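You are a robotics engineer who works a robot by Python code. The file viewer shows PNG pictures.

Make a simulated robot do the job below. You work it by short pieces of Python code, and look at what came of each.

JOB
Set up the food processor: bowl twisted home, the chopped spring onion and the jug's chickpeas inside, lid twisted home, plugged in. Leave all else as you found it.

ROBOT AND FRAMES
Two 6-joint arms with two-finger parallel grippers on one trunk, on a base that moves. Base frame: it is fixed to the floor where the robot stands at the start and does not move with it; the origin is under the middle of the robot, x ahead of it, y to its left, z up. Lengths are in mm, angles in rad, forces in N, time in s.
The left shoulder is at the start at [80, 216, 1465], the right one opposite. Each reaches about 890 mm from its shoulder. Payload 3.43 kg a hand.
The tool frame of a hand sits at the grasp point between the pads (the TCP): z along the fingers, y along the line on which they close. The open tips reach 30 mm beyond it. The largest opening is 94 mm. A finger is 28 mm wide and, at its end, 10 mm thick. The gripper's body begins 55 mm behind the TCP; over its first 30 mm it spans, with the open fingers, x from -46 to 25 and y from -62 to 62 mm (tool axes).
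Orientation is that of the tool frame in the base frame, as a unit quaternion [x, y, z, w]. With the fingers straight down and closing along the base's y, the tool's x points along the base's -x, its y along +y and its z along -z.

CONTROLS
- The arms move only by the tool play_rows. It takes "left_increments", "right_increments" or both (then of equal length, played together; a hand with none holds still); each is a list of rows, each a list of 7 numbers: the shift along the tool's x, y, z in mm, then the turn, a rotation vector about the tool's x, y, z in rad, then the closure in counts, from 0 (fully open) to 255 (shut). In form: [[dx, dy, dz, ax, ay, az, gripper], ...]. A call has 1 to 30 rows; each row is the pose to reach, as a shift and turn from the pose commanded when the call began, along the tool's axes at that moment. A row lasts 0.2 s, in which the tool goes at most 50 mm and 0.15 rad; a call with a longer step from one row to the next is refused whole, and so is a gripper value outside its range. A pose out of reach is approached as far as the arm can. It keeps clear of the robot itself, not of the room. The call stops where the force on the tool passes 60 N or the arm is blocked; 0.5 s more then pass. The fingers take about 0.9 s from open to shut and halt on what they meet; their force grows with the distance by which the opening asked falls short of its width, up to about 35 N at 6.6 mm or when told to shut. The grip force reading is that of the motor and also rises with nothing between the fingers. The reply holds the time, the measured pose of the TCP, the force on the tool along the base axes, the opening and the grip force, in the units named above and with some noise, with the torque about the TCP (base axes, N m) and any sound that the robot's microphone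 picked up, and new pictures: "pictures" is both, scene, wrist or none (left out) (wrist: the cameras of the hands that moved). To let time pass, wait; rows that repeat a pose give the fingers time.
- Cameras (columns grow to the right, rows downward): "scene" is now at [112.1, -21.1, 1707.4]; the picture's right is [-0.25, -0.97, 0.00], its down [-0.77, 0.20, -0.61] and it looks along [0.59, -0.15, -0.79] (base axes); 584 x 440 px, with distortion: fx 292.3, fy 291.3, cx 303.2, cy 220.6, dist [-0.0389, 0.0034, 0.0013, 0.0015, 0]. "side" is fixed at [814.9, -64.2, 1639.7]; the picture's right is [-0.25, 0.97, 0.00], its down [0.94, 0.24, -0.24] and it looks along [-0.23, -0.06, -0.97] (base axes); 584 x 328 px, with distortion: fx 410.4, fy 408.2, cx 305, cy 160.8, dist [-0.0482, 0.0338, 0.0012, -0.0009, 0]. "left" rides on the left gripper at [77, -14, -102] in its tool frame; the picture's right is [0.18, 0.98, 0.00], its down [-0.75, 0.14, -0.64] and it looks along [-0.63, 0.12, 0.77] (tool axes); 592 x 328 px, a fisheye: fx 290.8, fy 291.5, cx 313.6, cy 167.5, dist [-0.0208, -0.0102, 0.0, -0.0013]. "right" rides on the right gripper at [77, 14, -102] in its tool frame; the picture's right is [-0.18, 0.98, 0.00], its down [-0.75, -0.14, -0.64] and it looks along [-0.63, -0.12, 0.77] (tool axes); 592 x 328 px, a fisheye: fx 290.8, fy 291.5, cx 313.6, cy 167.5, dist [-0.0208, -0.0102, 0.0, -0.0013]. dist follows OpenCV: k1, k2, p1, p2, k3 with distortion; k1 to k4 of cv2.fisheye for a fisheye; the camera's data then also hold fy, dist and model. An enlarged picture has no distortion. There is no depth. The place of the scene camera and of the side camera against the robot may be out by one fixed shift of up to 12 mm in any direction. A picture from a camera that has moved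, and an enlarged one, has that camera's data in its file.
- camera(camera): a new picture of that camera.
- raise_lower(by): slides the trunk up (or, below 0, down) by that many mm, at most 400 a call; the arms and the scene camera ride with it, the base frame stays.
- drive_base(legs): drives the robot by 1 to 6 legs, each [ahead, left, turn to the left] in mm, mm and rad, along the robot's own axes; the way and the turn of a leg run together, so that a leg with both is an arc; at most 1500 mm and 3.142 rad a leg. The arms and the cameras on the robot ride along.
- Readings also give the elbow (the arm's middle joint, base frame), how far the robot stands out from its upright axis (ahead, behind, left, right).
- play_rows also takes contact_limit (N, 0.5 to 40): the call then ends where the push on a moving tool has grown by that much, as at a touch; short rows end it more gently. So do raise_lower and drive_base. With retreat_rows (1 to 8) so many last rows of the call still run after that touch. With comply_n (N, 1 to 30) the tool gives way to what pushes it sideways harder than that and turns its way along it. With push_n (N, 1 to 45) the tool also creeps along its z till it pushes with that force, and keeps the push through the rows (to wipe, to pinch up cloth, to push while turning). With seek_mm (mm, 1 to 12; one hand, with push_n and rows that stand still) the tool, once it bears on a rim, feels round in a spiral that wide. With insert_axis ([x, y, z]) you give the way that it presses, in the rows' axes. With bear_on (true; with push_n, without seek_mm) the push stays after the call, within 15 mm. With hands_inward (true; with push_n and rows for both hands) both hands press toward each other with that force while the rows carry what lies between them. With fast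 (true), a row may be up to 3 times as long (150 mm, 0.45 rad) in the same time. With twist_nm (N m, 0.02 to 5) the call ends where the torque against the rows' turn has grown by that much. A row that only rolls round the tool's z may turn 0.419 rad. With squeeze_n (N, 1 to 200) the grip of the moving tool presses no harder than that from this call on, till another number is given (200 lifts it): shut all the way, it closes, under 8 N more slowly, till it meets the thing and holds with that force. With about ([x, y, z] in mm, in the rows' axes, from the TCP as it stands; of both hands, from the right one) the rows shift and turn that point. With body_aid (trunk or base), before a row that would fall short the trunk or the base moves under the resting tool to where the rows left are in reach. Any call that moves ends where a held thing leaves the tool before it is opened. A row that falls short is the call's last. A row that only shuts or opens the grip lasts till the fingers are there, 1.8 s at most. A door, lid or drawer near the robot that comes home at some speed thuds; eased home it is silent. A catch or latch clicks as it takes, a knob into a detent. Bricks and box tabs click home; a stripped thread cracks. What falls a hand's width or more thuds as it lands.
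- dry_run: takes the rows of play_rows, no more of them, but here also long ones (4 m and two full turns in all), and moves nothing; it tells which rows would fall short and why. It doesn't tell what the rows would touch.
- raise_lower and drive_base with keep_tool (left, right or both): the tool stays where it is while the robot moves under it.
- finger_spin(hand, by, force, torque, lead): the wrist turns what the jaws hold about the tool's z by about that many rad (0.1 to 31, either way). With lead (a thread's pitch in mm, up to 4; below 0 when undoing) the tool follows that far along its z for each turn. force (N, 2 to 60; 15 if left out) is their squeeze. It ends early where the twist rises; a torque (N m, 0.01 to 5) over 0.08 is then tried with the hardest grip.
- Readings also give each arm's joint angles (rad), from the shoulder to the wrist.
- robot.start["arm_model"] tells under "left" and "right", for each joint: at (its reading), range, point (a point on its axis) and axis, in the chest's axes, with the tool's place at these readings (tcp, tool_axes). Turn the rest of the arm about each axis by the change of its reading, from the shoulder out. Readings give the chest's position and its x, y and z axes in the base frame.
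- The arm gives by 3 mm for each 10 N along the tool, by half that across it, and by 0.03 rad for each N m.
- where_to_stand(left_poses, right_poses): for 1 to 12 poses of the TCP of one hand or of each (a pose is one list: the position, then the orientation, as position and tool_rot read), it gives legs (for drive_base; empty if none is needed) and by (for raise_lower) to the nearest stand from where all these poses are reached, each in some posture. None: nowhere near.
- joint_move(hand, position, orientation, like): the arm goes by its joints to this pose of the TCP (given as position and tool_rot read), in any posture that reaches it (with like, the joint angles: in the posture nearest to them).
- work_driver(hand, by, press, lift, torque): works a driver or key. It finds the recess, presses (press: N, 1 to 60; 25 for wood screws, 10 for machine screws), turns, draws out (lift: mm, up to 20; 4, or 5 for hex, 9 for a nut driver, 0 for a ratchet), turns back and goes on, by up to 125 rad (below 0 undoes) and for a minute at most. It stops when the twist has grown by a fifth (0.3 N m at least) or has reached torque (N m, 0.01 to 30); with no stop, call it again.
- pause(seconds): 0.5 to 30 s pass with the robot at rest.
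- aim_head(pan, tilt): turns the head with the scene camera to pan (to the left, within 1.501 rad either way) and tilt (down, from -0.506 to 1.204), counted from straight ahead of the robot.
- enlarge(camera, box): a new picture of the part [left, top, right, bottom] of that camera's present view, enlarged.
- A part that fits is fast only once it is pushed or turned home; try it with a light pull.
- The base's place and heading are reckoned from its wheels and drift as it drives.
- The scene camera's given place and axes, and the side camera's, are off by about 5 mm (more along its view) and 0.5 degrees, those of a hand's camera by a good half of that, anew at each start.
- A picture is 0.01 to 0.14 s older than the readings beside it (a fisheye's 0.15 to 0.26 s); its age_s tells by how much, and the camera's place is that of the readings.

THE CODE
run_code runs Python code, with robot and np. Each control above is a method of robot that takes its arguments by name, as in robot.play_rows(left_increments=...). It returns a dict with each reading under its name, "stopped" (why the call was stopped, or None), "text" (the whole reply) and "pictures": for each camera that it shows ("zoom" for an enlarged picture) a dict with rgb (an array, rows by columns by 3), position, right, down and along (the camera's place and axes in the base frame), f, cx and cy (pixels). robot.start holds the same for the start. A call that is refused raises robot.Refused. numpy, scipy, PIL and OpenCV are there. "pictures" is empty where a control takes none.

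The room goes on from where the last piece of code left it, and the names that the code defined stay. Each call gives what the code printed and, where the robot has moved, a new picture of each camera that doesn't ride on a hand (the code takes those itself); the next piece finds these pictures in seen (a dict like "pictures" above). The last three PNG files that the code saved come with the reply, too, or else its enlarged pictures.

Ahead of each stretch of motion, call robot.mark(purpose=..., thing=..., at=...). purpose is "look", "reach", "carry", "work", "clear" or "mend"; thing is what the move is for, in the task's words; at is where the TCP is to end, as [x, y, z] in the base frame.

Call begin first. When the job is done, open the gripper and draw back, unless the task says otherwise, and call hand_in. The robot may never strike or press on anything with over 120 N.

Request:
begin()

```text
The code runs in /workdir/runs/start0.
t: 0.0
left_position: [462.0, 156.5, 973.1]
left_tool_rot: [0.0, 1.0, 0.0, 0.0]
left_ft_force: [-1.1, -0.4, -0.6]
left_ft_torque: [0.02, 0.0, 0.02]
left_width: 93.9
left_gripper_force: 0.0
left_joint angles: [-0.152, 0.106, 0.0, 1.801, 0.0, -1.909, 0.152]
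left_elbow: [153.4, 201.4, 1106.6]
right_position: [486.9, -260.0, 1001.3]
right_tool_rot: [0.0, 1.0, 0.0, -0.001]
right_ft_force: [-0.3, 0.3, -0.9]
right_ft_torque: [0.01, -0.01, -0.02]
right_width: 94.1
right_gripper_force: 0.2
right_joint angles: [0.11, 0.185, 0.0, 1.791, 0.0, -1.976, -0.112]
right_elbow: [183.4, -226.6, 1113.6]
trunk travel left (down, up): [-796.0, 44.0]
robot x, y, heading: [1.3, -1.8, 0.002]
stands out: [533.0, 380.0, 382.0, 370.0]
chest position: [-0.2, 0.3, 1463.7]
chest axes: [[1.0, 0.0, -0.0002], [0.0, 1.0, 0.0], [0.0002, 0.0, 1.0]]
head pan, tilt: [-0.251, 0.913]
at 0 s; pictures: scene, side
```

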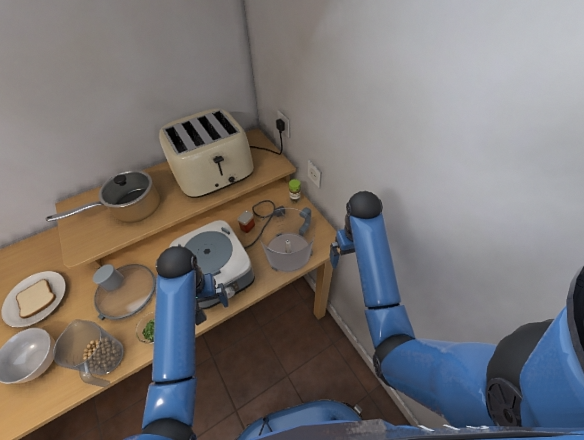

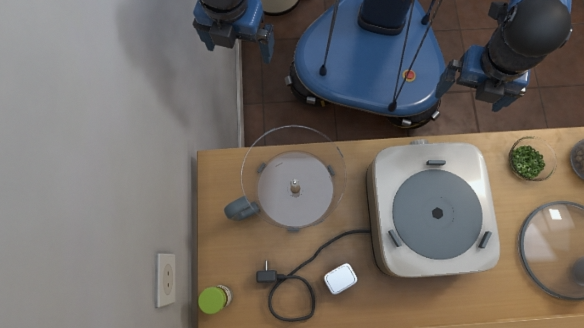

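```python
import json
print({k:(v if k not in('pictures','text') else '..') for k,v in robot.start.items()})
for k,v in robot.start['pictures'].items():
    print(k,{a:b for a,b in v.items() if a!='rgb'})
from PIL import Image
def save(p,name):
    Image.fromarray(np.asarray(p['rgb']).astype(np.uint8)).save(name)
r=robot.enlarge(camera='side',box=[200,100,380,260]); z1=r['pictures']['zoom']; save(z1,'a.png'); print({a:b for a,b in z1.items() if a!='rgb'}, z1['rgb'].shape)
r=robot.enlarge(camera='side',box=[350,120,530,290]); z2=r['pictures']['zoom']; save(z2,'b.png')
r=robot.enlarge(camera='side',box=[140,220,340,328]); z3=r['pictures']['zoom']; save(z3,'c.png')
```

```text
{'stopped': None, 'text': '..', 't': 0.0, 'left_position': [462.0, 156.5, 973.1], 'left_tool_rot': [0.0, 1.0, 0.0, 0.0], 'left_ft_force': [-1.1, -0.4, -0.6], 'left_ft_torque': [0.02, 0.0, 0.02], 'left_width': 93.9, 'left_gripper_force': 0.0, 'left_joint angles': [-0.152, 0.106, 0.0, 1.801, 0.0, -1.909, 0.152], 'left_elbow': [153.4, 201.4, 1106.6], 'right_position': [486.9, -260.0, 1001.3], 'right_tool_rot': [0.0, 1.0, 0.0, -0.001], 'right_ft_force': [-0.3, 0.3, -0.9], 'right_ft_torque': [0.01, -0.01, -0.02], 'right_width': 94.1, 'right_gripper_force': 0.2, 'right_joint angles': [0.11, 0.185, 0.0, 1.791, 0.0, -1.976, -0.112], 'right_elbow': [183.4, -226.6, 1113.6], 'trunk travel left (down, up)': [-796.0, 44.0], 'robot x, y, heading': [1.3, -1.8, 0.002], 'stands out': [533.0, 380.0, 382.0, 370.0], 'chest position': [-0.2, 0.3, 1463.7], 'chest axes': [[1.0, 0.0, -0.0002], [0.0, 1.0, 0.0], [0.0002, 0.0, 1.0]], 'head pan, tilt': [-0.251, 0.913], 'pictures': '..', 'arm_model': {'left': {'at': [-0.15237, 0.10699, 0.0, 1.80188, 0.0, -1.90904, 0.15219], 'range': [[-1.8675, 1.8675], [-1.15192, 2.16421], [0.0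, 0.0], [0.03491, 2.56563], [-2.86234, 2.86234], [-2.00713, 2.00713], [-3.00197, 3.00197]], 'point': [[79.7, 215.7, 102.1], [79.7, 215.7, 0.2], [91.2, 213.9, -107.9], [154.4, 204.2, -356.2], [261.3, 187.8, -357.4], [462.6, 156.9, -285.7], [462.7, 156.9, -355.7]], 'axis': [[-0.0002, 0.0, 1.0], [-0.1517, -0.9884, 0.0], [0.0, 0.0, 0.0], [-0.1517, -0.9884, 0.0], [-0.9324, 0.1431, -0.332], [-0.1517, -0.9884, 0.0], [-0.0002, 0.0, 1.0]], 'slides': [False, False, False, False, False, False, False], 'tcp': [462.7, 156.9, -490.7], 'tool_axes': [[-1.0, 0.0, -0.0002], [0.0, 1.0, 0.0], [0.0002, 0.0, -1.0]]}, 'right': {'at': [0.11083, 0.18448, 0.0, 1.79141, 0.0, -1.97589, -0.11083], 'range': [[-1.8675, 1.8675], [-1.15192, 2.16421], [0.0, 0.0], [0.03491, 2.56563], [-2.86234, 2.86234], [-2.00713, 2.00713], [-3.00197, 3.00197]], 'point': [[79.7, -215.6, 102.1], [79.7, -215.6, 0.2], [99.5, -217.8, -106.7], [182.0, -227.0, -349.3], [289.3, -238.9, -343.2], [486.5, -260.9, -258.1], [486.6, -260.9, -328.1]], 'axis': [[0.0002, 0.0, -1.0], [-0.1106, -0.9939, 0.0], [0.0, 0.0, 0.0], [-0.1106, -0.9939, 0.0], [0.9134, -0.1016, 0.3942], [-0.1106, -0.9939, 0.0001], [0.0002, -0.0001, -1.0]], 'slides': [False, False, False, False, False, False, False], 'tcp': [486.6, -260.9, -463.1], 'tool_axes': [[-1.0, 0.0, -0.0002], [0.0, 1.0, -0.0001], [0.0002, -0.0001, -1.0]]}}}
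scene {'position': array([ 112.1,  -21.1, 1707.4]), 'right': array([-0.2494, -0.9684,  0.    ]), 'down': array([-0.7661,  0.1973, -0.6117]), 'along': array([ 0.5924, -0.1526, -0.7911]), 'f': 292.3, 'cx': 303.2, 'cy': 220.6, 'fy': 291.3, 'dist': array([-0.0389,  0.0034,  0.0013,  0.0015,  0.    ]), 'model': 'radial', 'age_s': 0.053}
right {'position': array([ 410.7, -249.4, 1102.5]), 'right': array([1.834e-01, 9.830e-01, 1.000e-04]), 'down': array([ 0.7532, -0.1406,  0.6426]), 'along': array([ 0.6318, -0.1177, -0.7662]), 'f': 290.8, 'cx': 313.6, 'cy': 167.5, 'fy': 291.5, 'dist': array([-0.0208, -0.0102,  0.    , -0.0013]), 'model': 'fisheye', 'age_s': 0.187}
left {'position': array([ 384.7,  142.6, 1075.1]), 'right': array([-1.838e-01,  9.830e-01,  6.000e-04]), 'down': array([0.7535, 0.1404, 0.6422]), 'along': array([ 0.6312,  0.1184, -0.7665]), 'f': 290.8, 'cx': 313.6, 'cy': 167.5, 'fy': 291.5, 'dist': array([-0.0208, -0.0102,  0.    , -0.0013]), 'model': 'fisheye', 'age_s': 0.223}
side {'position': array([ 814.9,  -64.2, 1639.7]), 'right': array([-0.2486,  0.9686,  0.    ]), 'down': array([ 0.9398,  0.2412, -0.2421]), 'along': array([-0.2345, -0.0602, -0.9702]), 'f': 410.4, 'cx': 305.0, 'cy': 160.8, 'fy': 408.2, 'dist': array([-0.0482,  0.0338,  0.0012, -0.0009,  0.    ]), 'model': 'radial', 'age_s': 0.041}
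{'position': array([ 814.9,  -64.2, 1639.7]), 'right': array([-0.2486,  0.9686,  0.    ]), 'down': array([ 0.9398,  0.2412, -0.2421]), 'along': array([-0.2345, -0.0602, -0.9702]), 'f': 831.6, 'cx': 322.4, 'cy': 124.3, 'age_s': 0.041} (327, 584, 3)
at 0 s; pictures: a.png, b.png, c.png
```

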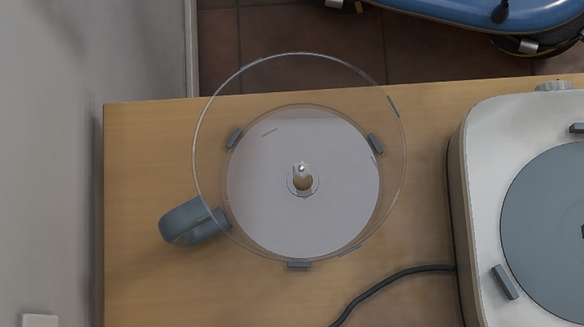

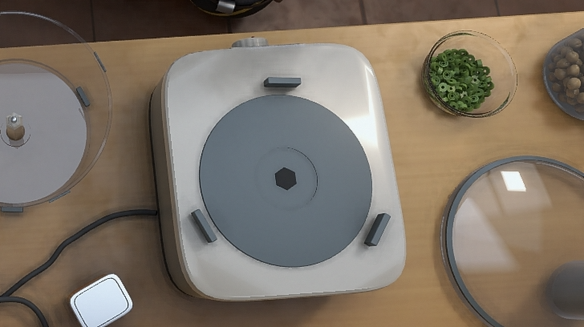

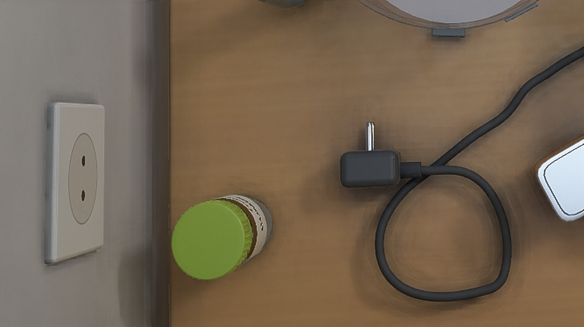

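```python
def zoom(cam,box,name):
    r=robot.enlarge(camera=cam,box=box); z=r['pictures']['zoom']; save(z,name); return z
zs1=zoom('scene',[235,150,345,280],'a.png')
zs2=zoom('scene',[40,250,180,400],'b.png')
zs3=zoom('scene',[150,200,280,320],'c.png')
for z in (zs1,zs2,zs3): print({a:b for a,b in z.items() if a!='rgb'}, z['rgb'].shape)
```

```text
{'position': array([ 112.1,  -21.1, 1707.4]), 'right': array([-0.2494, -0.9684,  0.    ]), 'down': array([-0.7661,  0.1973, -0.6117]), 'along': array([ 0.5924, -0.1526, -0.7911]), 'f': 987.7, 'cx': 337.1, 'cy': 240.7, 'age_s': 0.053} (443, 584, 3)
{'position': array([ 112.1,  -21.1, 1707.4]), 'right': array([-0.2494, -0.9684,  0.    ]), 'down': array([-0.7661,  0.1973, -0.6117]), 'along': array([ 0.5924, -0.1526, -0.7911]), 'f': 816.3, 'cx': 851.8, 'cy': -83.0, 'age_s': 0.053} (443, 584, 3)
{'position': array([ 112.1,  -21.1, 1707.4]), 'right': array([-0.2494, -0.9684,  0.    ]), 'down': array([-0.7661,  0.1973, -0.6117]), 'along': array([ 0.5924, -0.1526, -0.7911]), 'f': 1058.7, 'cx': 616.2, 'cy': 76.2, 'age_s': 0.053} (443, 584, 3)
at 0 s; pictures: a.png, b.png, c.png
```

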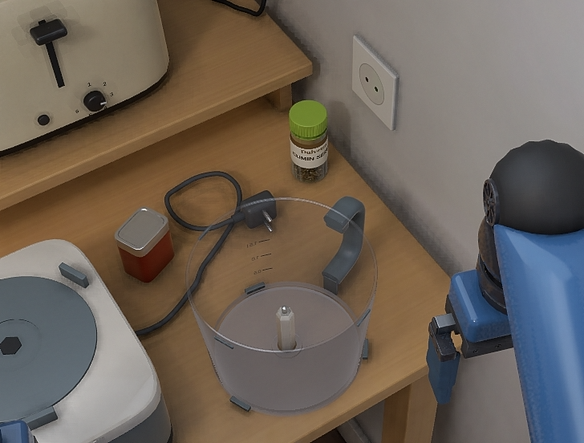

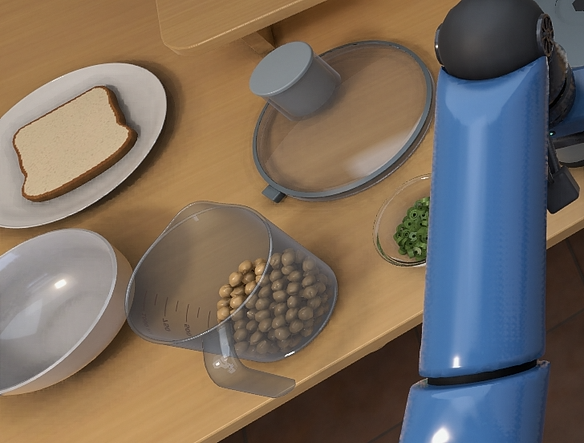

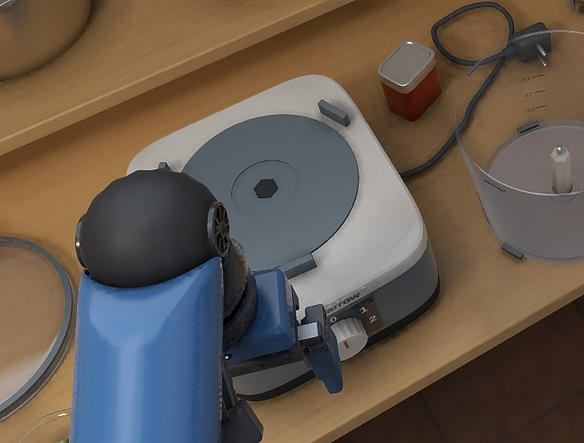

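```python
pl=robot.camera(camera='left')['pictures']['left']; save(pl,'a.png')
pr=robot.camera(camera='right')['pictures']['right']; save(pr,'b.png')
```

```text
at 0 s; pictures: a.png, b.png
```

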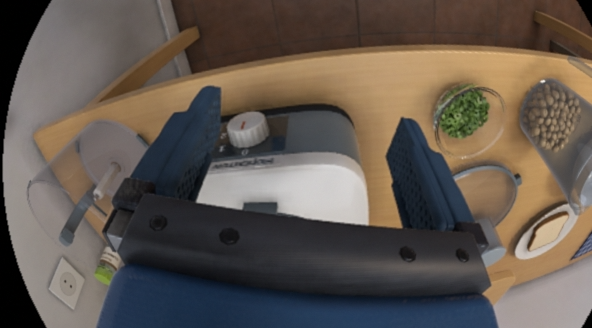

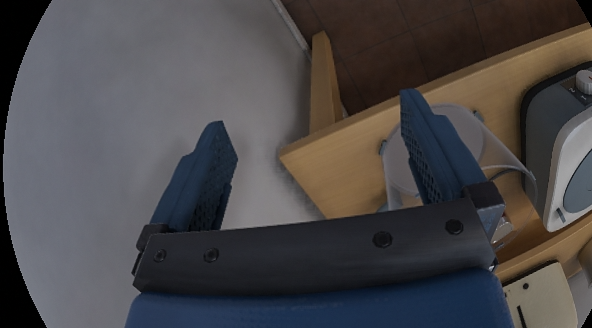

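```python
import cv2
from scipy.spatial.transform import Rotation as Rot
np.set_printoptions(precision=2,suppress=True,linewidth=160)
def ray(p,u,v):
    f=p['f']; fy=p.get('fy',f)
    K=np.array([[f,0,p['cx']],[0,fy,p['cy']],[0,0,1.]])
    pt=np.array([[[u,v]]],float)
    m=p.get('model')
    if m=='fisheye':
        xy=cv2.fisheye.undistortPoints(pt,K,np.array(p['dist'],float).reshape(4,1))[0,0]
    elif m=='radial':
        xy=cv2.undistortPointsIter(pt,K,np.array(p['dist'],float),None,None,(3,50,1e-9))[0,0]
    else:
        xy=np.array([(u-p['cx'])/f,(v-p['cy'])/fy])
    d=xy[0]*np.array(p['right'])+xy[1]*np.array(p['down'])+np.array(p['along'])
    return np.array(p['position'],float),d/np.linalg.norm(d)
def proj(p,X):
    X=np.atleast_2d(np.array(X,float))-np.array(p['position'])
    c=np.stack([X@p['right'],X@p['down'],X@p['along']],1)
    f=p['f']; fy=p.get('fy',f)
    m=p.get('model')
    if m=='fisheye':
        r=np.hypot(c[:,0],c[:,1]); th=np.arctan2(r,c[:,2]); k=p['dist']
        td=th*(1+k[0]*th**2+k[1]*th**4+k[2]*th**6+k[3]*th**8)
        x=c[:,0]/np.maximum(r,1e-9)*td; y=c[:,1]/np.maximum(r,1e-9)*td
    else:
        x=c[:,0]/c[:,2]; y=c[:,1]/c[:,2]
        if m=='radial':
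            k1,k2,p1,p2,k3=p['dist']; r2=x*x+y*y; q=1+k1*r2+k2*r2**2+k3*r2**3
            x,y=x*q+2*p1*x*y+p2*(r2+2*x*x), y*q+p1*(r2+2*y*y)+2*p2*x*y
    return np.stack([f*x+p['cx'],fy*y+p['cy']],1)
def onz(p,u,v,z):
    o,d=ray(p,u,v); return o+d*(z-o[2])/d[2]
def onplane(p,u,v,P,n):
    o,d=ray(p,u,v); n=np.array(n,float); return o+d*((np.array(P)-o)@n)/(d@n)
def tri(*obs):
    A=np.zeros((3,3));b=np.zeros(3);R=[]
    for p,u,v in obs:
        o,d=ray(p,u,v);M=np.eye(3)-np.outer(d,d);A+=M;b+=M@o;R.append((o,M))
    X=np.linalg.solve(A,b)
    return X,np.array([np.linalg.norm(M@(X-o)) for o,M in R])
print('hex',tri((z2,286,179),(zs3,266,188)))
print('spindle top',tri((z1,302,168),(zs1,285,309)))
print('table corner',tri((z1,104,104),(zs1,455,283)))
print('socket h1',tri((z3,83,160),(zs1,376,82)))
print('socket h2',tri((z3,83,196),(zs1,367,77)))
print('cumin top',tri((z3,208,241),(zs1,309,113)))
print('plug pin',tri((z3,371,124),(zs1,268,219)),tri((z3,371,124),(zs1,269,231)))
print('hook',tri((z2,203,225),(zs3,334,110)),tri((z2,282,81),(zs3,299,261)))
za=zoom('side',[225,115,365,245],'a.png')
zb=zoom('scene',[258,200,322,280],'b.png')
zc=zoom('left',[20,110,170,260],'c.png')
```

```text
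hex (array([671.75, 152.21, 899.49]), array([4.64, 4.64]))
spindle top (array([ 673.36, -115.51,  861.02]), array([5.15, 5.15]))
table corner (array([ 661.33, -305.07,  865.43]), array([15.61, 15.61]))
socket h1 (array([ 887.36, -271.  ,  947.86]), array([5.75, 5.75]))
socket h2 (array([ 906.84, -266.76,  939.04]), array([6.27, 6.27]))
cumin top (array([ 920.01, -201.45,  884.91]), array([6.3, 6.3]))
plug pin (array([ 831.07, -130.33,  815.53]), array([6.91, 6.91])) (array([ 831.53, -131.34,  792.54]), array([7.93, 7.93]))
hook (array([735.1 ,  83.12, 909.86]), array([5.77, 5.77])) (array([582.35, 126.98, 914.53]), array([3.74, 3.74]))
at 0 s; pictures: a.png, b.png, c.png
```

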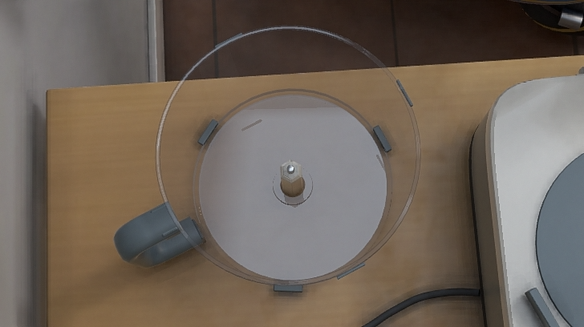

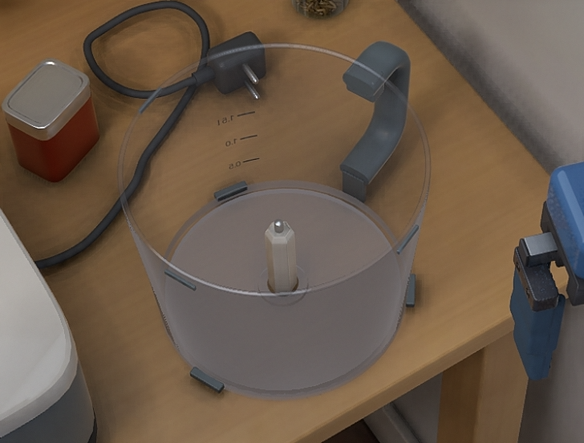

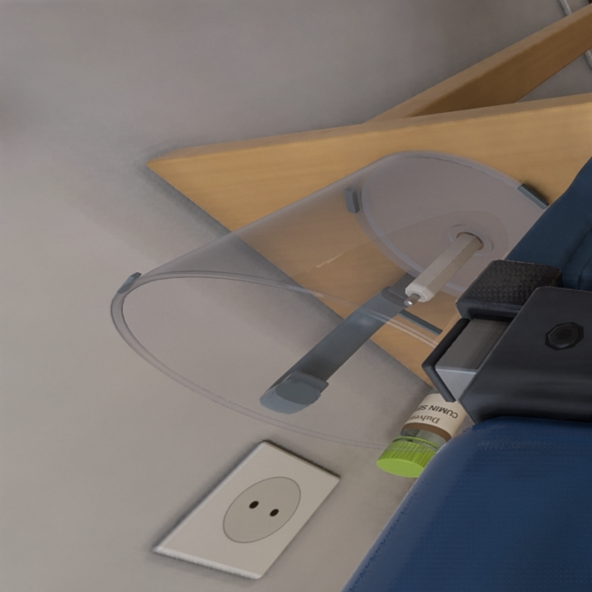

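```python
h1=zoom('side',[388,145,486,200],'a.png')
h2=zoom('side',[380,205,500,272],'b.png')
h3=zoom('scene',[180,215,255,290],'c.png')
```

```text
at 0 s; pictures: a.png, b.png, c.png
```

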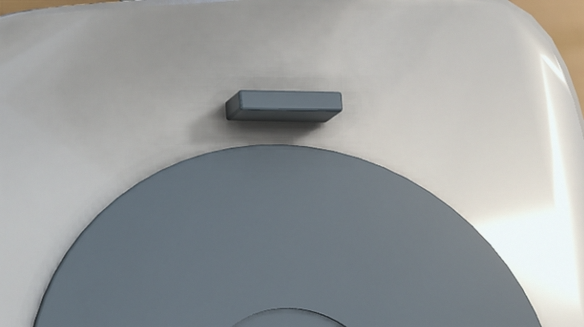

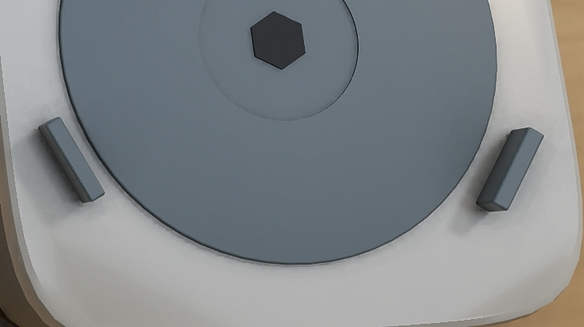

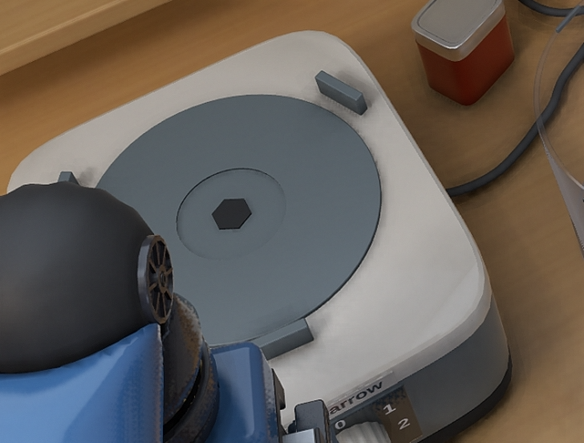

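```python
g1=zoom('side',[225,250,323,305],'a.png')
g2=zoom('scene',[245,185,315,240],'b.png')
g3=zoom('scene',[85,255,165,330],'c.png')
```

```text
at 0 s; pictures: a.png, b.png, c.png
```

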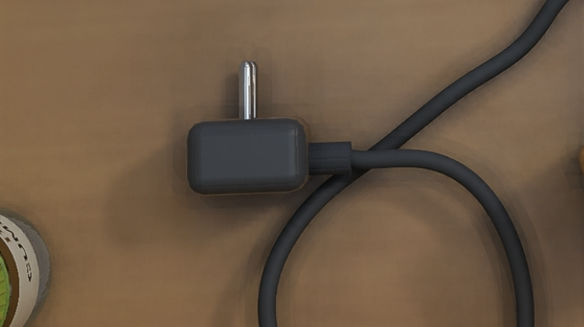

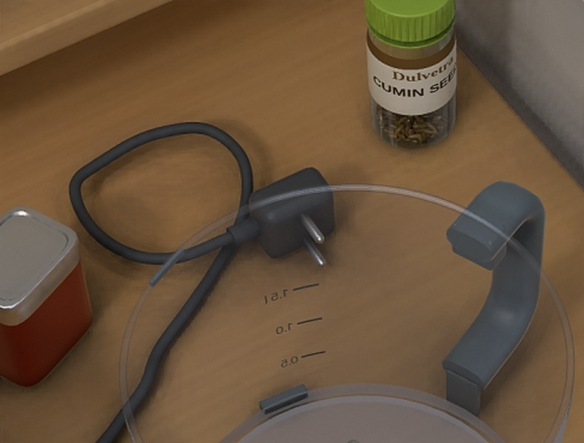

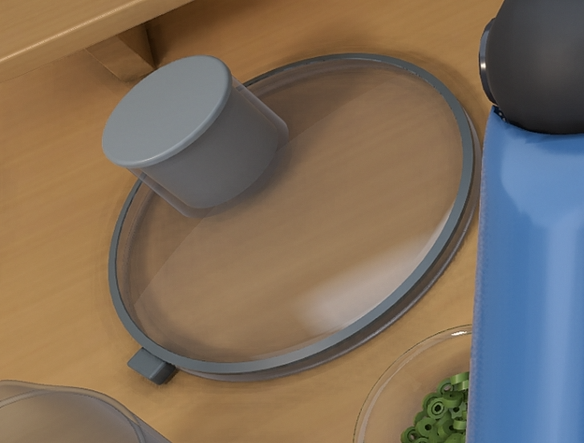

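```python
l1=zoom('left',[205,100,375,230],'a.png')
l2=zoom('left',[420,60,592,230],'b.png')
r1=zoom('right',[500,50,592,250],'c.png')
```

```text
at 0 s; pictures: a.png, b.png, c.png
```

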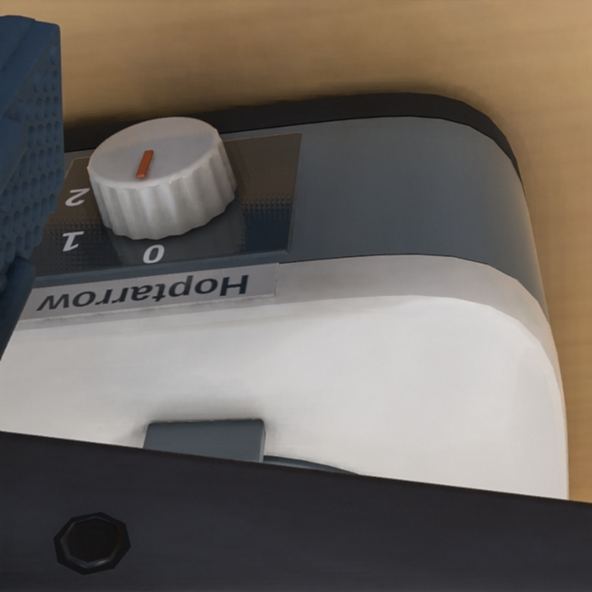

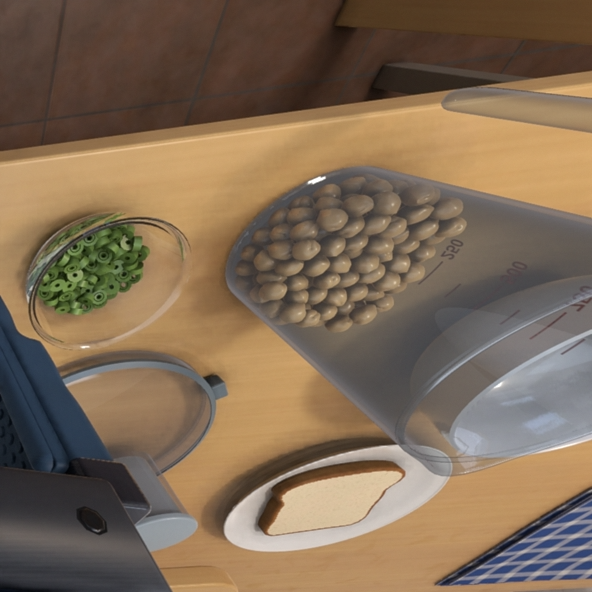

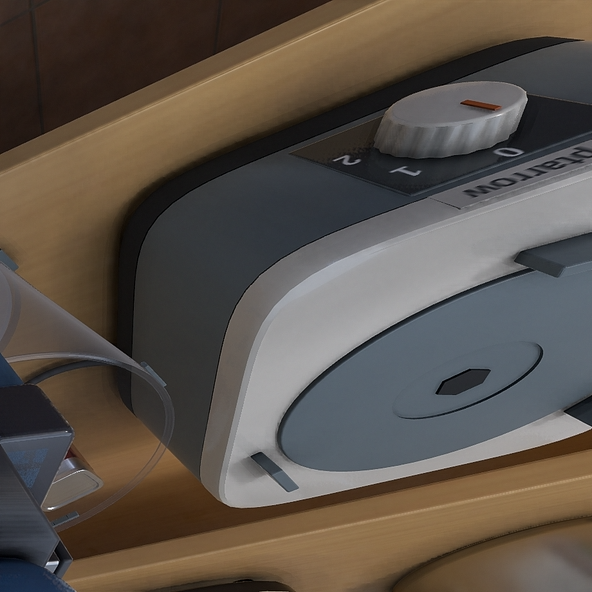

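```python
r2=zoom('right',[260,30,400,170],'a.png')
s4=zoom('side',[120,240,240,320],'b.png')
s5=zoom('scene',[280,155,345,205],'c.png')
```

```text
at 0 s; pictures: a.png, b.png, c.png
```

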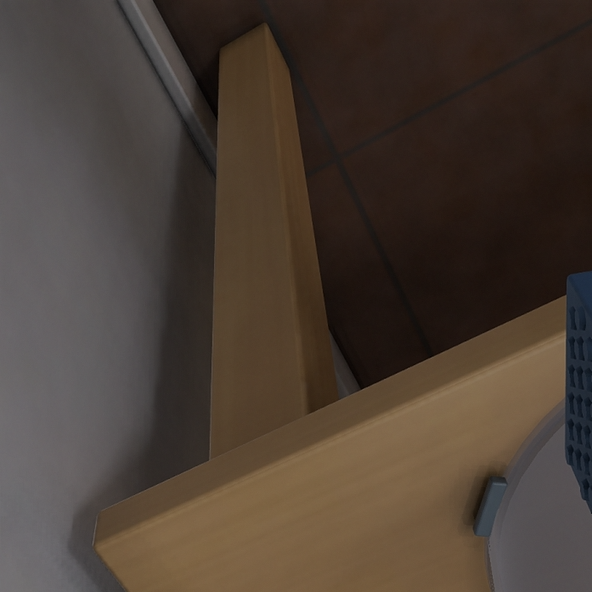

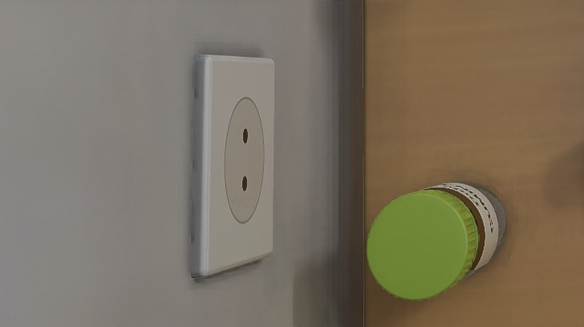

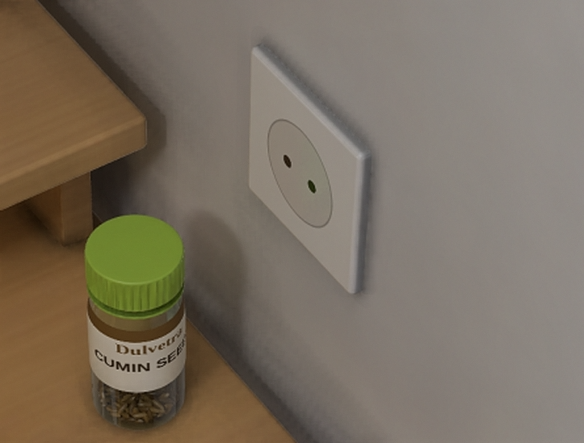

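```python
s6=zoom('side',[185,0,290,70],'a.png')
s7=zoom('side',[430,45,545,120],'b.png')
s8=zoom('side',[486,128,584,190],'c.png')
```

```text
at 0 s; pictures: a.png, b.png, c.png
```

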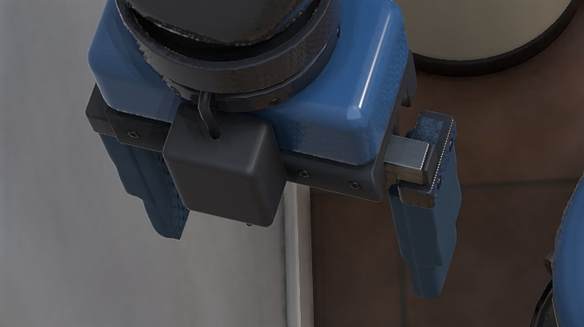

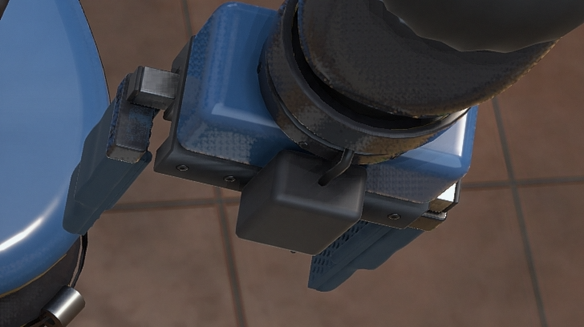

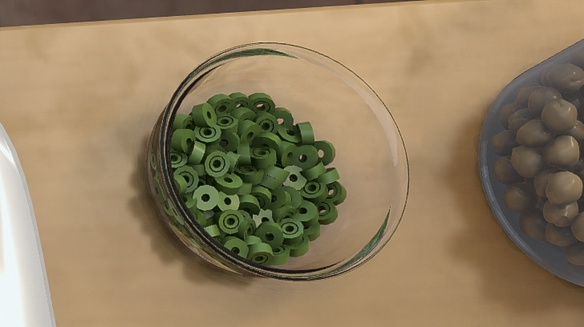

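```python
from scipy.optimize import least_squares
OBS={
'hex':[('side',h2,278,40.5),('scene',h3,232,213),('right',r1,463,381)],
'knob':[('left',l1,145,164),('right',r1,481,105),('scene',zs3,347,343)],
'spin':[('side',za,291,169),('scene',zb,279,224),('left',zc,408,303)],
'corner':[('side',za,47,90),('left',zc,147,164),('right',r2,94,546)],
'sh1':[('side',s4,245.5,135.5),('scene',s5,311.5,186.5),('left',zc,253.5,505)],
'sh2':[('side',s4,244.5,183),('scene',s5,287,161),('left',zc,274.5,513)],
'cumin':[('side',s4,417,246),('scene',s5,134,247)],
'lugA':[('side',za,207,132),('right',r2,491,506),('left',zc,353,200)],
'hookB':[('side',h2,77,158),('scene',h3,342,86),('right',r1,280,478)],
'pin':[('side',g1,249,63),('scene',g2,321,240)],
}
ANCH=[('side',s6,428,295,[486.9,-260+52,971.3]),('side',s7,78,229,[462,156.5-52,943.1]),('side',s7,320,286,[462,156.5+52,943.1]),('side',s6,167,234,[486.9,-312,971.3])]
CAMS=['scene','side','left','right']
def corr(p,c):
    q=dict(p); R=Rot.from_rotvec(c[3:]).as_matrix()
    q['position']=np.array(p['position'])+c[:3]
    for k in('right','down','along'): q[k]=R@np.array(p[k])
    return q
def runBA(OBS,ANCH,verbose=True):
    names=list(OBS)
    X0=np.array([tri(*[(p,u,v) for c,p,u,v in OBS[n]])[0] for n in names])
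    def unpack(x):
        sh=x[:3]; C={}
        for i,c in enumerate(CAMS):
            cc=x[3+6*i:9+6*i].copy(); cc[3:]*=1e-3
            if c in('scene','side'): cc[:3]+=sh
            C[c]=cc
        return C,x[27:].reshape(-1,3)
    def res(x):
        C,X=unpack(x); r=list(x[:3]/5)
        for i,c in enumerate(CAMS):
            s=1 if i<2 else .55
            r+=list(x[3+6*i:6+6*i]/(3.5*s))+list(x[6+6*i:9+6*i]/(6*s))
        for n,P in zip(names,X):
            for c,p,u,v in OBS[n]:
                r+=list((proj(corr(p,C[c]),P)[0]-[u,v])/1.5)
        for c,p,u,v,P in ANCH:
            r+=list((proj(corr(p,C[c]),P)[0]-[u,v])/8)
        return np.array(r)
    s=least_squares(res,np.r_[np.zeros(27),X0.ravel()],loss='soft_l1')
    C,X=unpack(s.x)
    if verbose:
        for c in C: print(c,C[c][:3],np.degrees(C[c][3:]))
        for n,P in zip(names,X): print(n,P,[(c,np.round(proj(corr(p,C[c]),P)[0]-[u,v],1).tolist()) for c,p,u,v in OBS[n]])
        for c,p,u,v,P in ANCH: print('anch',proj(corr(p,C[c]),P)[0]-[u,v], proj(p,P)[0]-[u,v])
    return C,dict(zip(names,X))
C,PT=runBA(OBS,ANCH)
```

```text
scene [-3.65  0.04 -3.05] [-0.08 -0.1  -0.32]
side [-3.72  2.18 -8.07] [ 0.35  0.17 -0.05]
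left [-2.06 -0.91  0.71] [-0.24 -0.01 -0.08]
right [-6.24  2.95  1.64] [0.23 0.02 0.15]
hex [667.64 151.19 903.02] [('side', [0.5, -0.1]), ('scene', [0.4, 0.0]), ('right', [-0.2, 0.2])]
knob [524.94 103.53 859.16] [('left', [0.1, -0.2]), ('right', [0.1, 0.2]), ('scene', [0.1, -0.3])]
spin [ 668.67 -113.64  864.54] [('side', [-0.2, -0.7]), ('scene', [-0.2, -0.7]), ('left', [0.3, -0.4])]
corner [ 640.33 -337.14  786.53] [('side', [0.5, 0.3]), ('left', [-0.1, -0.3]), ('right', [-0.1, 0.2])]
sh1 [ 882.02 -270.89  935.54] [('side', [0.2, -0.0]), ('scene', [0.4, -0.1]), ('left', [0.3, 0.2])]
sh2 [ 899.87 -265.06  935.54] [('side', [0.5, 0.4]), ('scene', [0.5, 0.1]), ('left', [-0.3, 0.1])]
cumin [ 912.05 -198.66  888.59] [('side', [0.5, 0.2]), ('scene', [0.5, -0.1])]
lugA [ 643.94 -193.72  792.46] [('side', [0.5, 1.5]), ('right', [-0.1, -0.6]), ('left', [-0.9, 0.9])]
hookB [730.23  83.57 914.21] [('side', [-3.0, 0.4]), ('scene', [-0.9, 0.8]), ('right', [1.3, -0.1])]
pin [ 823.81 -130.14  814.93] [('side', [-0.8, -0.2]), ('scene', [-1.5, 0.2])]
anch [  5.04 -12.16] [ 26.73 -11.78]
anch [ 0.75 -8.3 ] [ 13.91 -11.01]
anch [ 1.07 -8.05] [ 12.78 -11.65]
anch [  9.8 -11.9] [ 34.76 -10.19]
at 0 s; pictures: none, as the robot has not moved
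```

```python
f1=zoom('left',[150,60,470,240],'a.png')
f2=zoom('right',[150,60,470,240],'b.png')
f3=zoom('scene',[300,215,375,290],'c.png')
print(f1['rgb'].shape,f1['f'])
def T_of(pos,q):
    T=np.eye(4);T[:3,:3]=Rot.from_quat(q).as_matrix();T[:3,3]=pos;return T
TL=T_of(robot.start['left_position'],robot.start['left_tool_rot']);TR=T_of(robot.start['right_position'],robot.start['right_tool_rot'])
for f,T in((f1,TL),(f2,TR)):
    print([ (x,y,proj(f,(T@[x,y,30,1])[:3])[0].round(1).tolist()) for y in(-47,47) for x in(-7,7)])
```

```text
(592, 592, 3) 449.7
[(-7, -47, [160.6, 253.1]), (7, -47, [159.8, 214.8]), (-7, 47, [427.7, 295.2]), (7, 47, [442.4, 262.1])]
[(-7, -47, [188.0, 292.2]), (7, -47, [173.5, 258.6]), (-7, 47, [458.6, 249.4]), (7, 47, [460.1, 210.5])]
at 0 s; pictures: a.png, b.png, c.png
```

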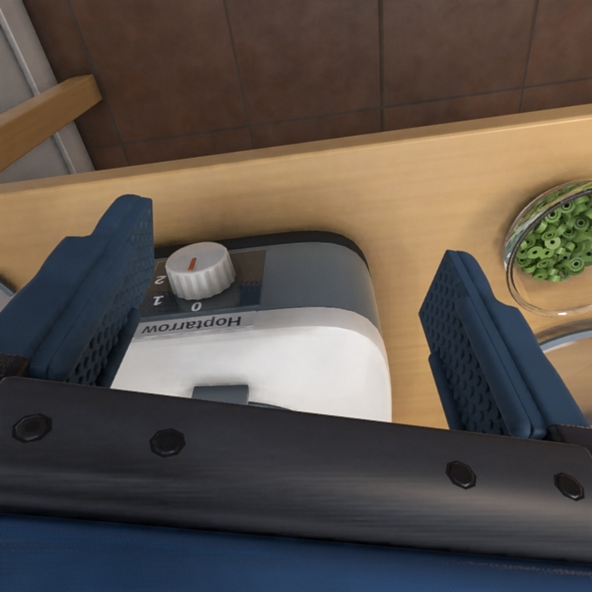

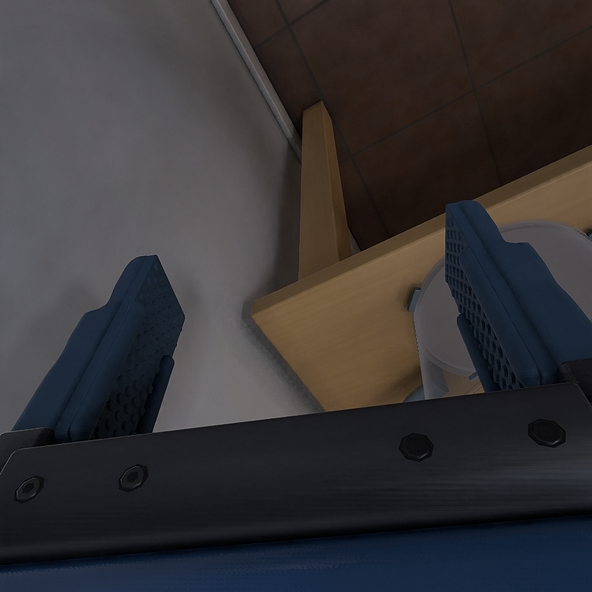

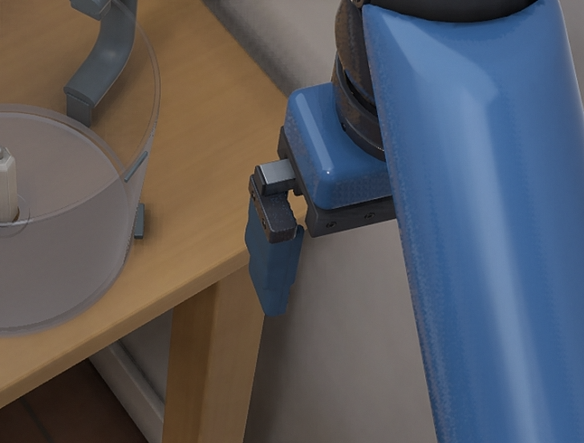

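```python
w=12.5
def W(T,p): return (T@np.r_[p,1])[:3]
ANCH2=[('left',f1,153,199,W(TL,[w,-47,30])),('left',f1,447,250,W(TL,[w,47,30])),('left',f1,419,312,W(TL,[-w,47,30])),
('right',f2,157,255,W(TR,[w,-47,30])),('right',f2,446,205,W(TR,[w,47,30])),('right',f2,185,317,W(TR,[-w,-47,30])),
('side',s6,180,238,W(TR,[-w,-47,30])),('side',s7,308,286,W(TL,[-w,47,30])),('scene',f3,272,315,W(TR,[4,54,30]))]
C,PT=runBA(OBS,ANCH2*4,verbose=False)
for c in C: print(c,C[c][:3],np.degrees(C[c][3:]))
print(PT)
for c,p,u,v,P in ANCH2: print(c,proj(corr(p,C[c]),P)[0]-[u,v], proj(p,P)[0]-[u,v])
```

```text
scene [ 1.86  3.69 -2.52] [-0.29  0.01 -0.23]
side [ 1.65  5.85 -9.27] [0.18 0.08 0.04]
left [-0.28  1.09 -0.58] [-0.07 -0.07  0.11]
right [-2.79  3.98 -0.66] [0.08 0.   0.06]
{'hex': array([673.39, 153.36, 898.7 ]), 'knob': array([529.66, 105.92, 854.25]), 'spin': array([ 674.84, -112.68,  860.69]), 'corner': array([ 646.42, -338.29,  781.02]), 'sh1': array([ 889.16, -269.82,  932.67]), 'sh2': array([ 907.06, -263.93,  932.65]), 'cumin': array([ 919.31, -197.47,  885.04]), 'lugA': array([ 649.74, -193.46,  787.37]), 'hookB': array([736.33,  85.64, 909.99]), 'pin': array([ 830.75, -129.09,  810.69])}
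left [ 2.64 -0.43] [ 6.47 -0.62]
left [-1.2  -1.04] [ 1.61 -2.02]
left [ 0.56 -3.84] [ 3.31 -4.81]
right [ 0.81 -0.26] [ 10.31 -10.67]
right [0.88 0.71] [ 14.77 -11.22]
right [-0.69 -3.74] [  8.23 -12.56]
side [ 1.1  -2.63] [24.46 16.26]
side [-0.74 -0.  ] [ 9.02 12.32]
scene [ -5.09 -13.18] [ -2.9  -13.91]
at 0 s; pictures: none, as the robot has not moved
```

```python
def cs(p): return corr(p,C['scene'])
def cd(p): return corr(p,C['side'])
def cl(p): return corr(p,C['left'])
def cr(p): return corr(p,C['right'])
def fitcirc(obs,x0,fixz=None):
    def res(x):
        z=x[2] if fixz is None else fixz
        r=[]
        for p,pts in obs:
            for u,v in pts:
                P=onz(p,u,v,z); r.append(np.hypot(P[0]-x[0],P[1]-x[1])-x[3])
        r.append((x[2]-z)*1.0)
        return r
    s=least_squares(res,x0); return s.x, np.abs(s.fun).max()
print('rim',fitcirc([(cd(za),[(157,155),(290,27),(421,160),(290,284),(195,66),(385,66),(200,252)]),(cs(zb),[(119,165),(275,45),(431,165),(278,294),(165,262),(385,262),(165,80)])],[670,-115,900,90]))
print('bowl floor',fitcirc([(cd(za),[(199,185),(387,187),(293,280),(293,94)])],[670,-115,785,75],fixz=786))
print('disc',fitcirc([(cd(z2),[(200,180),(372,182),(286,95),(286,266)]),(cs(h3),[(381,195),(250,95),(300,316),(100,183)])],[670,150,900,75]))
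A=onz(cd(za),47,90,781);B=onz(cd(z2),583,12,781);print(A,B,np.degrees(np.arctan2(*(B-A)[[1,0]])))
B2=onz(cd(za),49,326,781);print(B2,np.degrees(np.arctan2(*(B2-A)[[1,0]])))
def ang(P,c): return round(float(np.degrees(np.arctan2(P[1]-c[1],P[0]-c[0]))),1), round(float(np.hypot(P[0]-c[0],P[1]-c[1])),1)
bc=PT['spin']; hc=PT['hex']
print('lugs')
for pts in ([(215,121),(201,144)],[(377,127),(388,152)],[(275,288),(303,288)]):
    print([ang(onz(cd(za),u,v,788),bc) for u,v in pts])
print('rim lugs')
for pts in ([(398,80),(412,107)],[(337,279),(364,265)],[(213,48),(242,34)],[(310,29),(336,36)]):
    print([ang(onz(cd(za),u,v,905),bc) for u,v in pts])
print('hooks')
for p,pts in ((h1,[(241,100),(341,101)]),(h2,[(54,120),(97,197)]),(h2,[(536,131),(502,207)])):
    print([ang(onz(cd(p),u,v,910),hc) for u,v in pts])
print('shelf corner',onz(cs(s5),146,118,900),onz(cs(s5),146,118,920))
```

```text
rim (array([ 675.49, -112.59,  924.83,   92.99]), np.float64(2.83314257893214))
bowl floor (array([ 674.4 , -112.46,  786.  ,   78.54]), np.float64(0.09736037663449792))
disc (array([673.14, 152.85, 899.46,  80.62]), np.float64(0.5778361857053511))
[ 646.45 -338.29  781.  ] [374.06 487.29 781.  ] 108.25973174093811
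[ 835.24 -274.95  781.  ] 18.546957687499766
lugs
[(-115.3, 85.7), (-99.9, 84.7)]
[(139.4, 86.6), (123.8, 84.7)]
[(5.2, 86.0), (20.4, 85.3)]
rim lugs
[(140.2, 98.0), (126.8, 96.7)]
[(35.6, 94.1), (48.6, 94.3)]
[(-130.6, 99.9), (-144.4, 99.5)]
[(-174.2, 97.9), (174.0, 97.5)]
hooks
[(-157.5, 93.6), (-176.4, 94.1)]
[(-56.5, 93.0), (-37.5, 93.7)]
[(83.0, 93.6), (64.0, 94.5)]
shelf corner [ 984.45 -218.97  900.  ] [ 962.82 -213.96  920.  ]
at 0 s; pictures: none, as the robot has not moved
```

```python
from PIL import ImageDraw
TH=np.radians(18.3); U=np.array([np.cos(TH),np.sin(TH),0]); V=np.array([-np.sin(TH),np.cos(TH),0]); Z=np.array([0,0,1.])
def uvz(P): P=np.array(P,float); return np.array([P@U,P@V,P[2]])
def xyz(u,v,z): return u*U+v*V+z*Z
def circ(c,n=72):
    a=np.linspace(0,2*np.pi,n); return np.stack([c[0]+c[3]*np.cos(a),c[1]+c[3]*np.sin(a),c[2]+0*a],1)
def overlay(p,sets,name,scale=1,col=(255,0,0)):
    im=Image.fromarray(np.asarray(p['rgb']).astype(np.uint8)); 
    if scale!=1: im=im.resize((int(im.width*scale),int(im.height*scale)),Image.LANCZOS)
    d=ImageDraw.Draw(im)
    for S in sets:
        for u,v in proj(p,S):
            u=(u+.5)*scale-.5;v=(v+.5)*scale-.5
            d.ellipse([u-1,v-1,u+1,v+1],fill=col)
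    im.save(name)
dish=fitcirc([(cd(s8),[(268,42),(409,175),(305,280),(166,130),(370,90),(200,70),(375,250)]),(cl(l2),[(130,217),(190,255),(85,348),(28,305),(160,315)]),(cs(zs2),[(375,228),(410,180),(405,265)])],[540,330,830,45]);print('dish',dish)
lid=fitcirc([(cs(g3),[(108,265),(350,54),(474,150),(225,372),(400,300),(135,343)]),(cl(l2),[(216,405),(140,361),(190,453)]),(cd(z2),[(450,215),(530,156)])],[680,400,800,97]);print('lid',lid)
print('lid tab',tri((cs(g3),150,364),(cl(l2),218,390)))
jugb=fitcirc([(cs(zs2),[(339,290),(300,352),(327,325)]),(cd(s8),[(479,165),(520,250),(510,85)])],[500,450,785,50],fixz=785);print('jug bottom',jugb)
overlay(cs(zb),[circ([675.5,-112.6,924.8,93]),circ([674.4,-112.5,781,81])],'a.png',1.5)
overlay(cs(zs2),[circ(dish[0]),circ(lid[0]),circ(jugb[0])],'b.png',1.5)
overlay(cd(za),[circ([675.5,-112.6,924.8,93])],'c.png',1.5)
```

```text
dish (array([497.35, 348.68, 822.92,  47.75]), np.float64(1.9649632724648356))
lid (array([659.7 , 456.33, 794.79,  98.42]), np.float64(1.59735039239888))
lid tab (array([583.11, 524.47, 790.9 ]), array([1.16, 1.16]))
jug bottom (array([453.53, 498.19, 785.  ,  52.78]), np.float64(2.373615841555079))
at 0 s; pictures: a.png, b.png, c.png
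```

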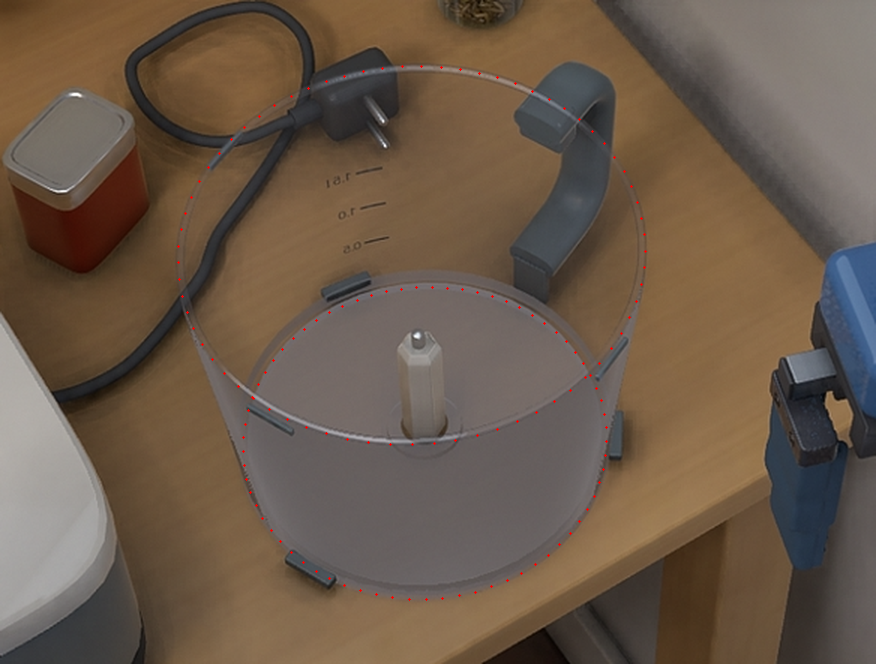

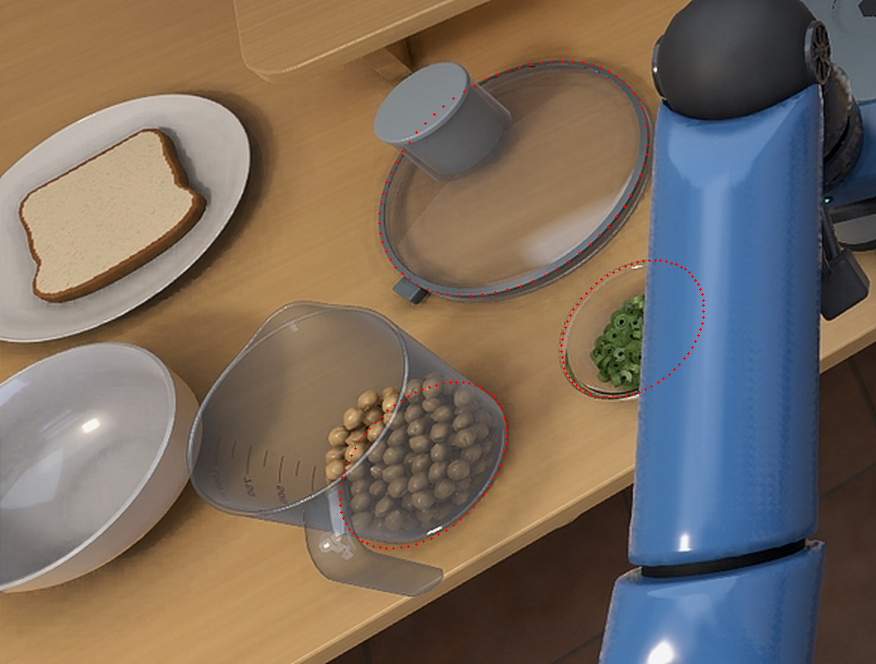

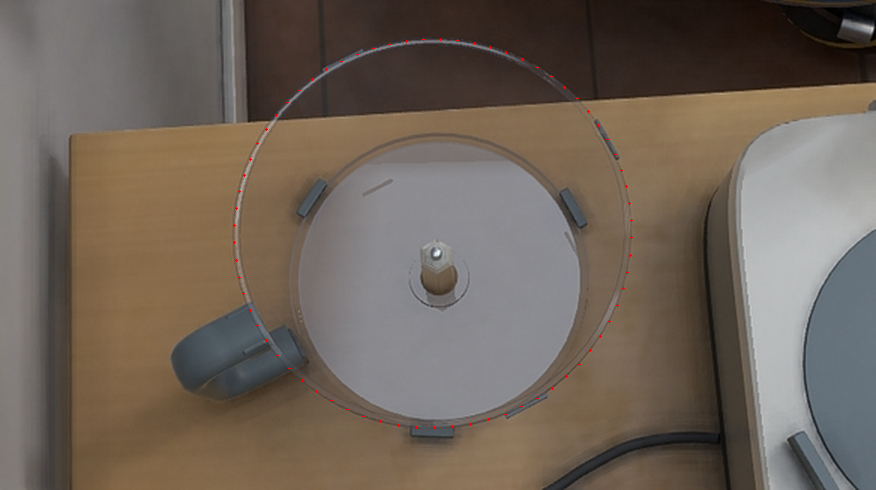

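```python
j1=zoom('scene',[45,312,135,392],'a.png')
j2=zoom('left',[490,40,592,230],'b.png')
j3=zoom('side',[500,190,584,310],'c.png')
print(j2['rgb'].shape)
```

```text
(592, 592, 3)
at 0 s; pictures: a.png, b.png, c.png
```

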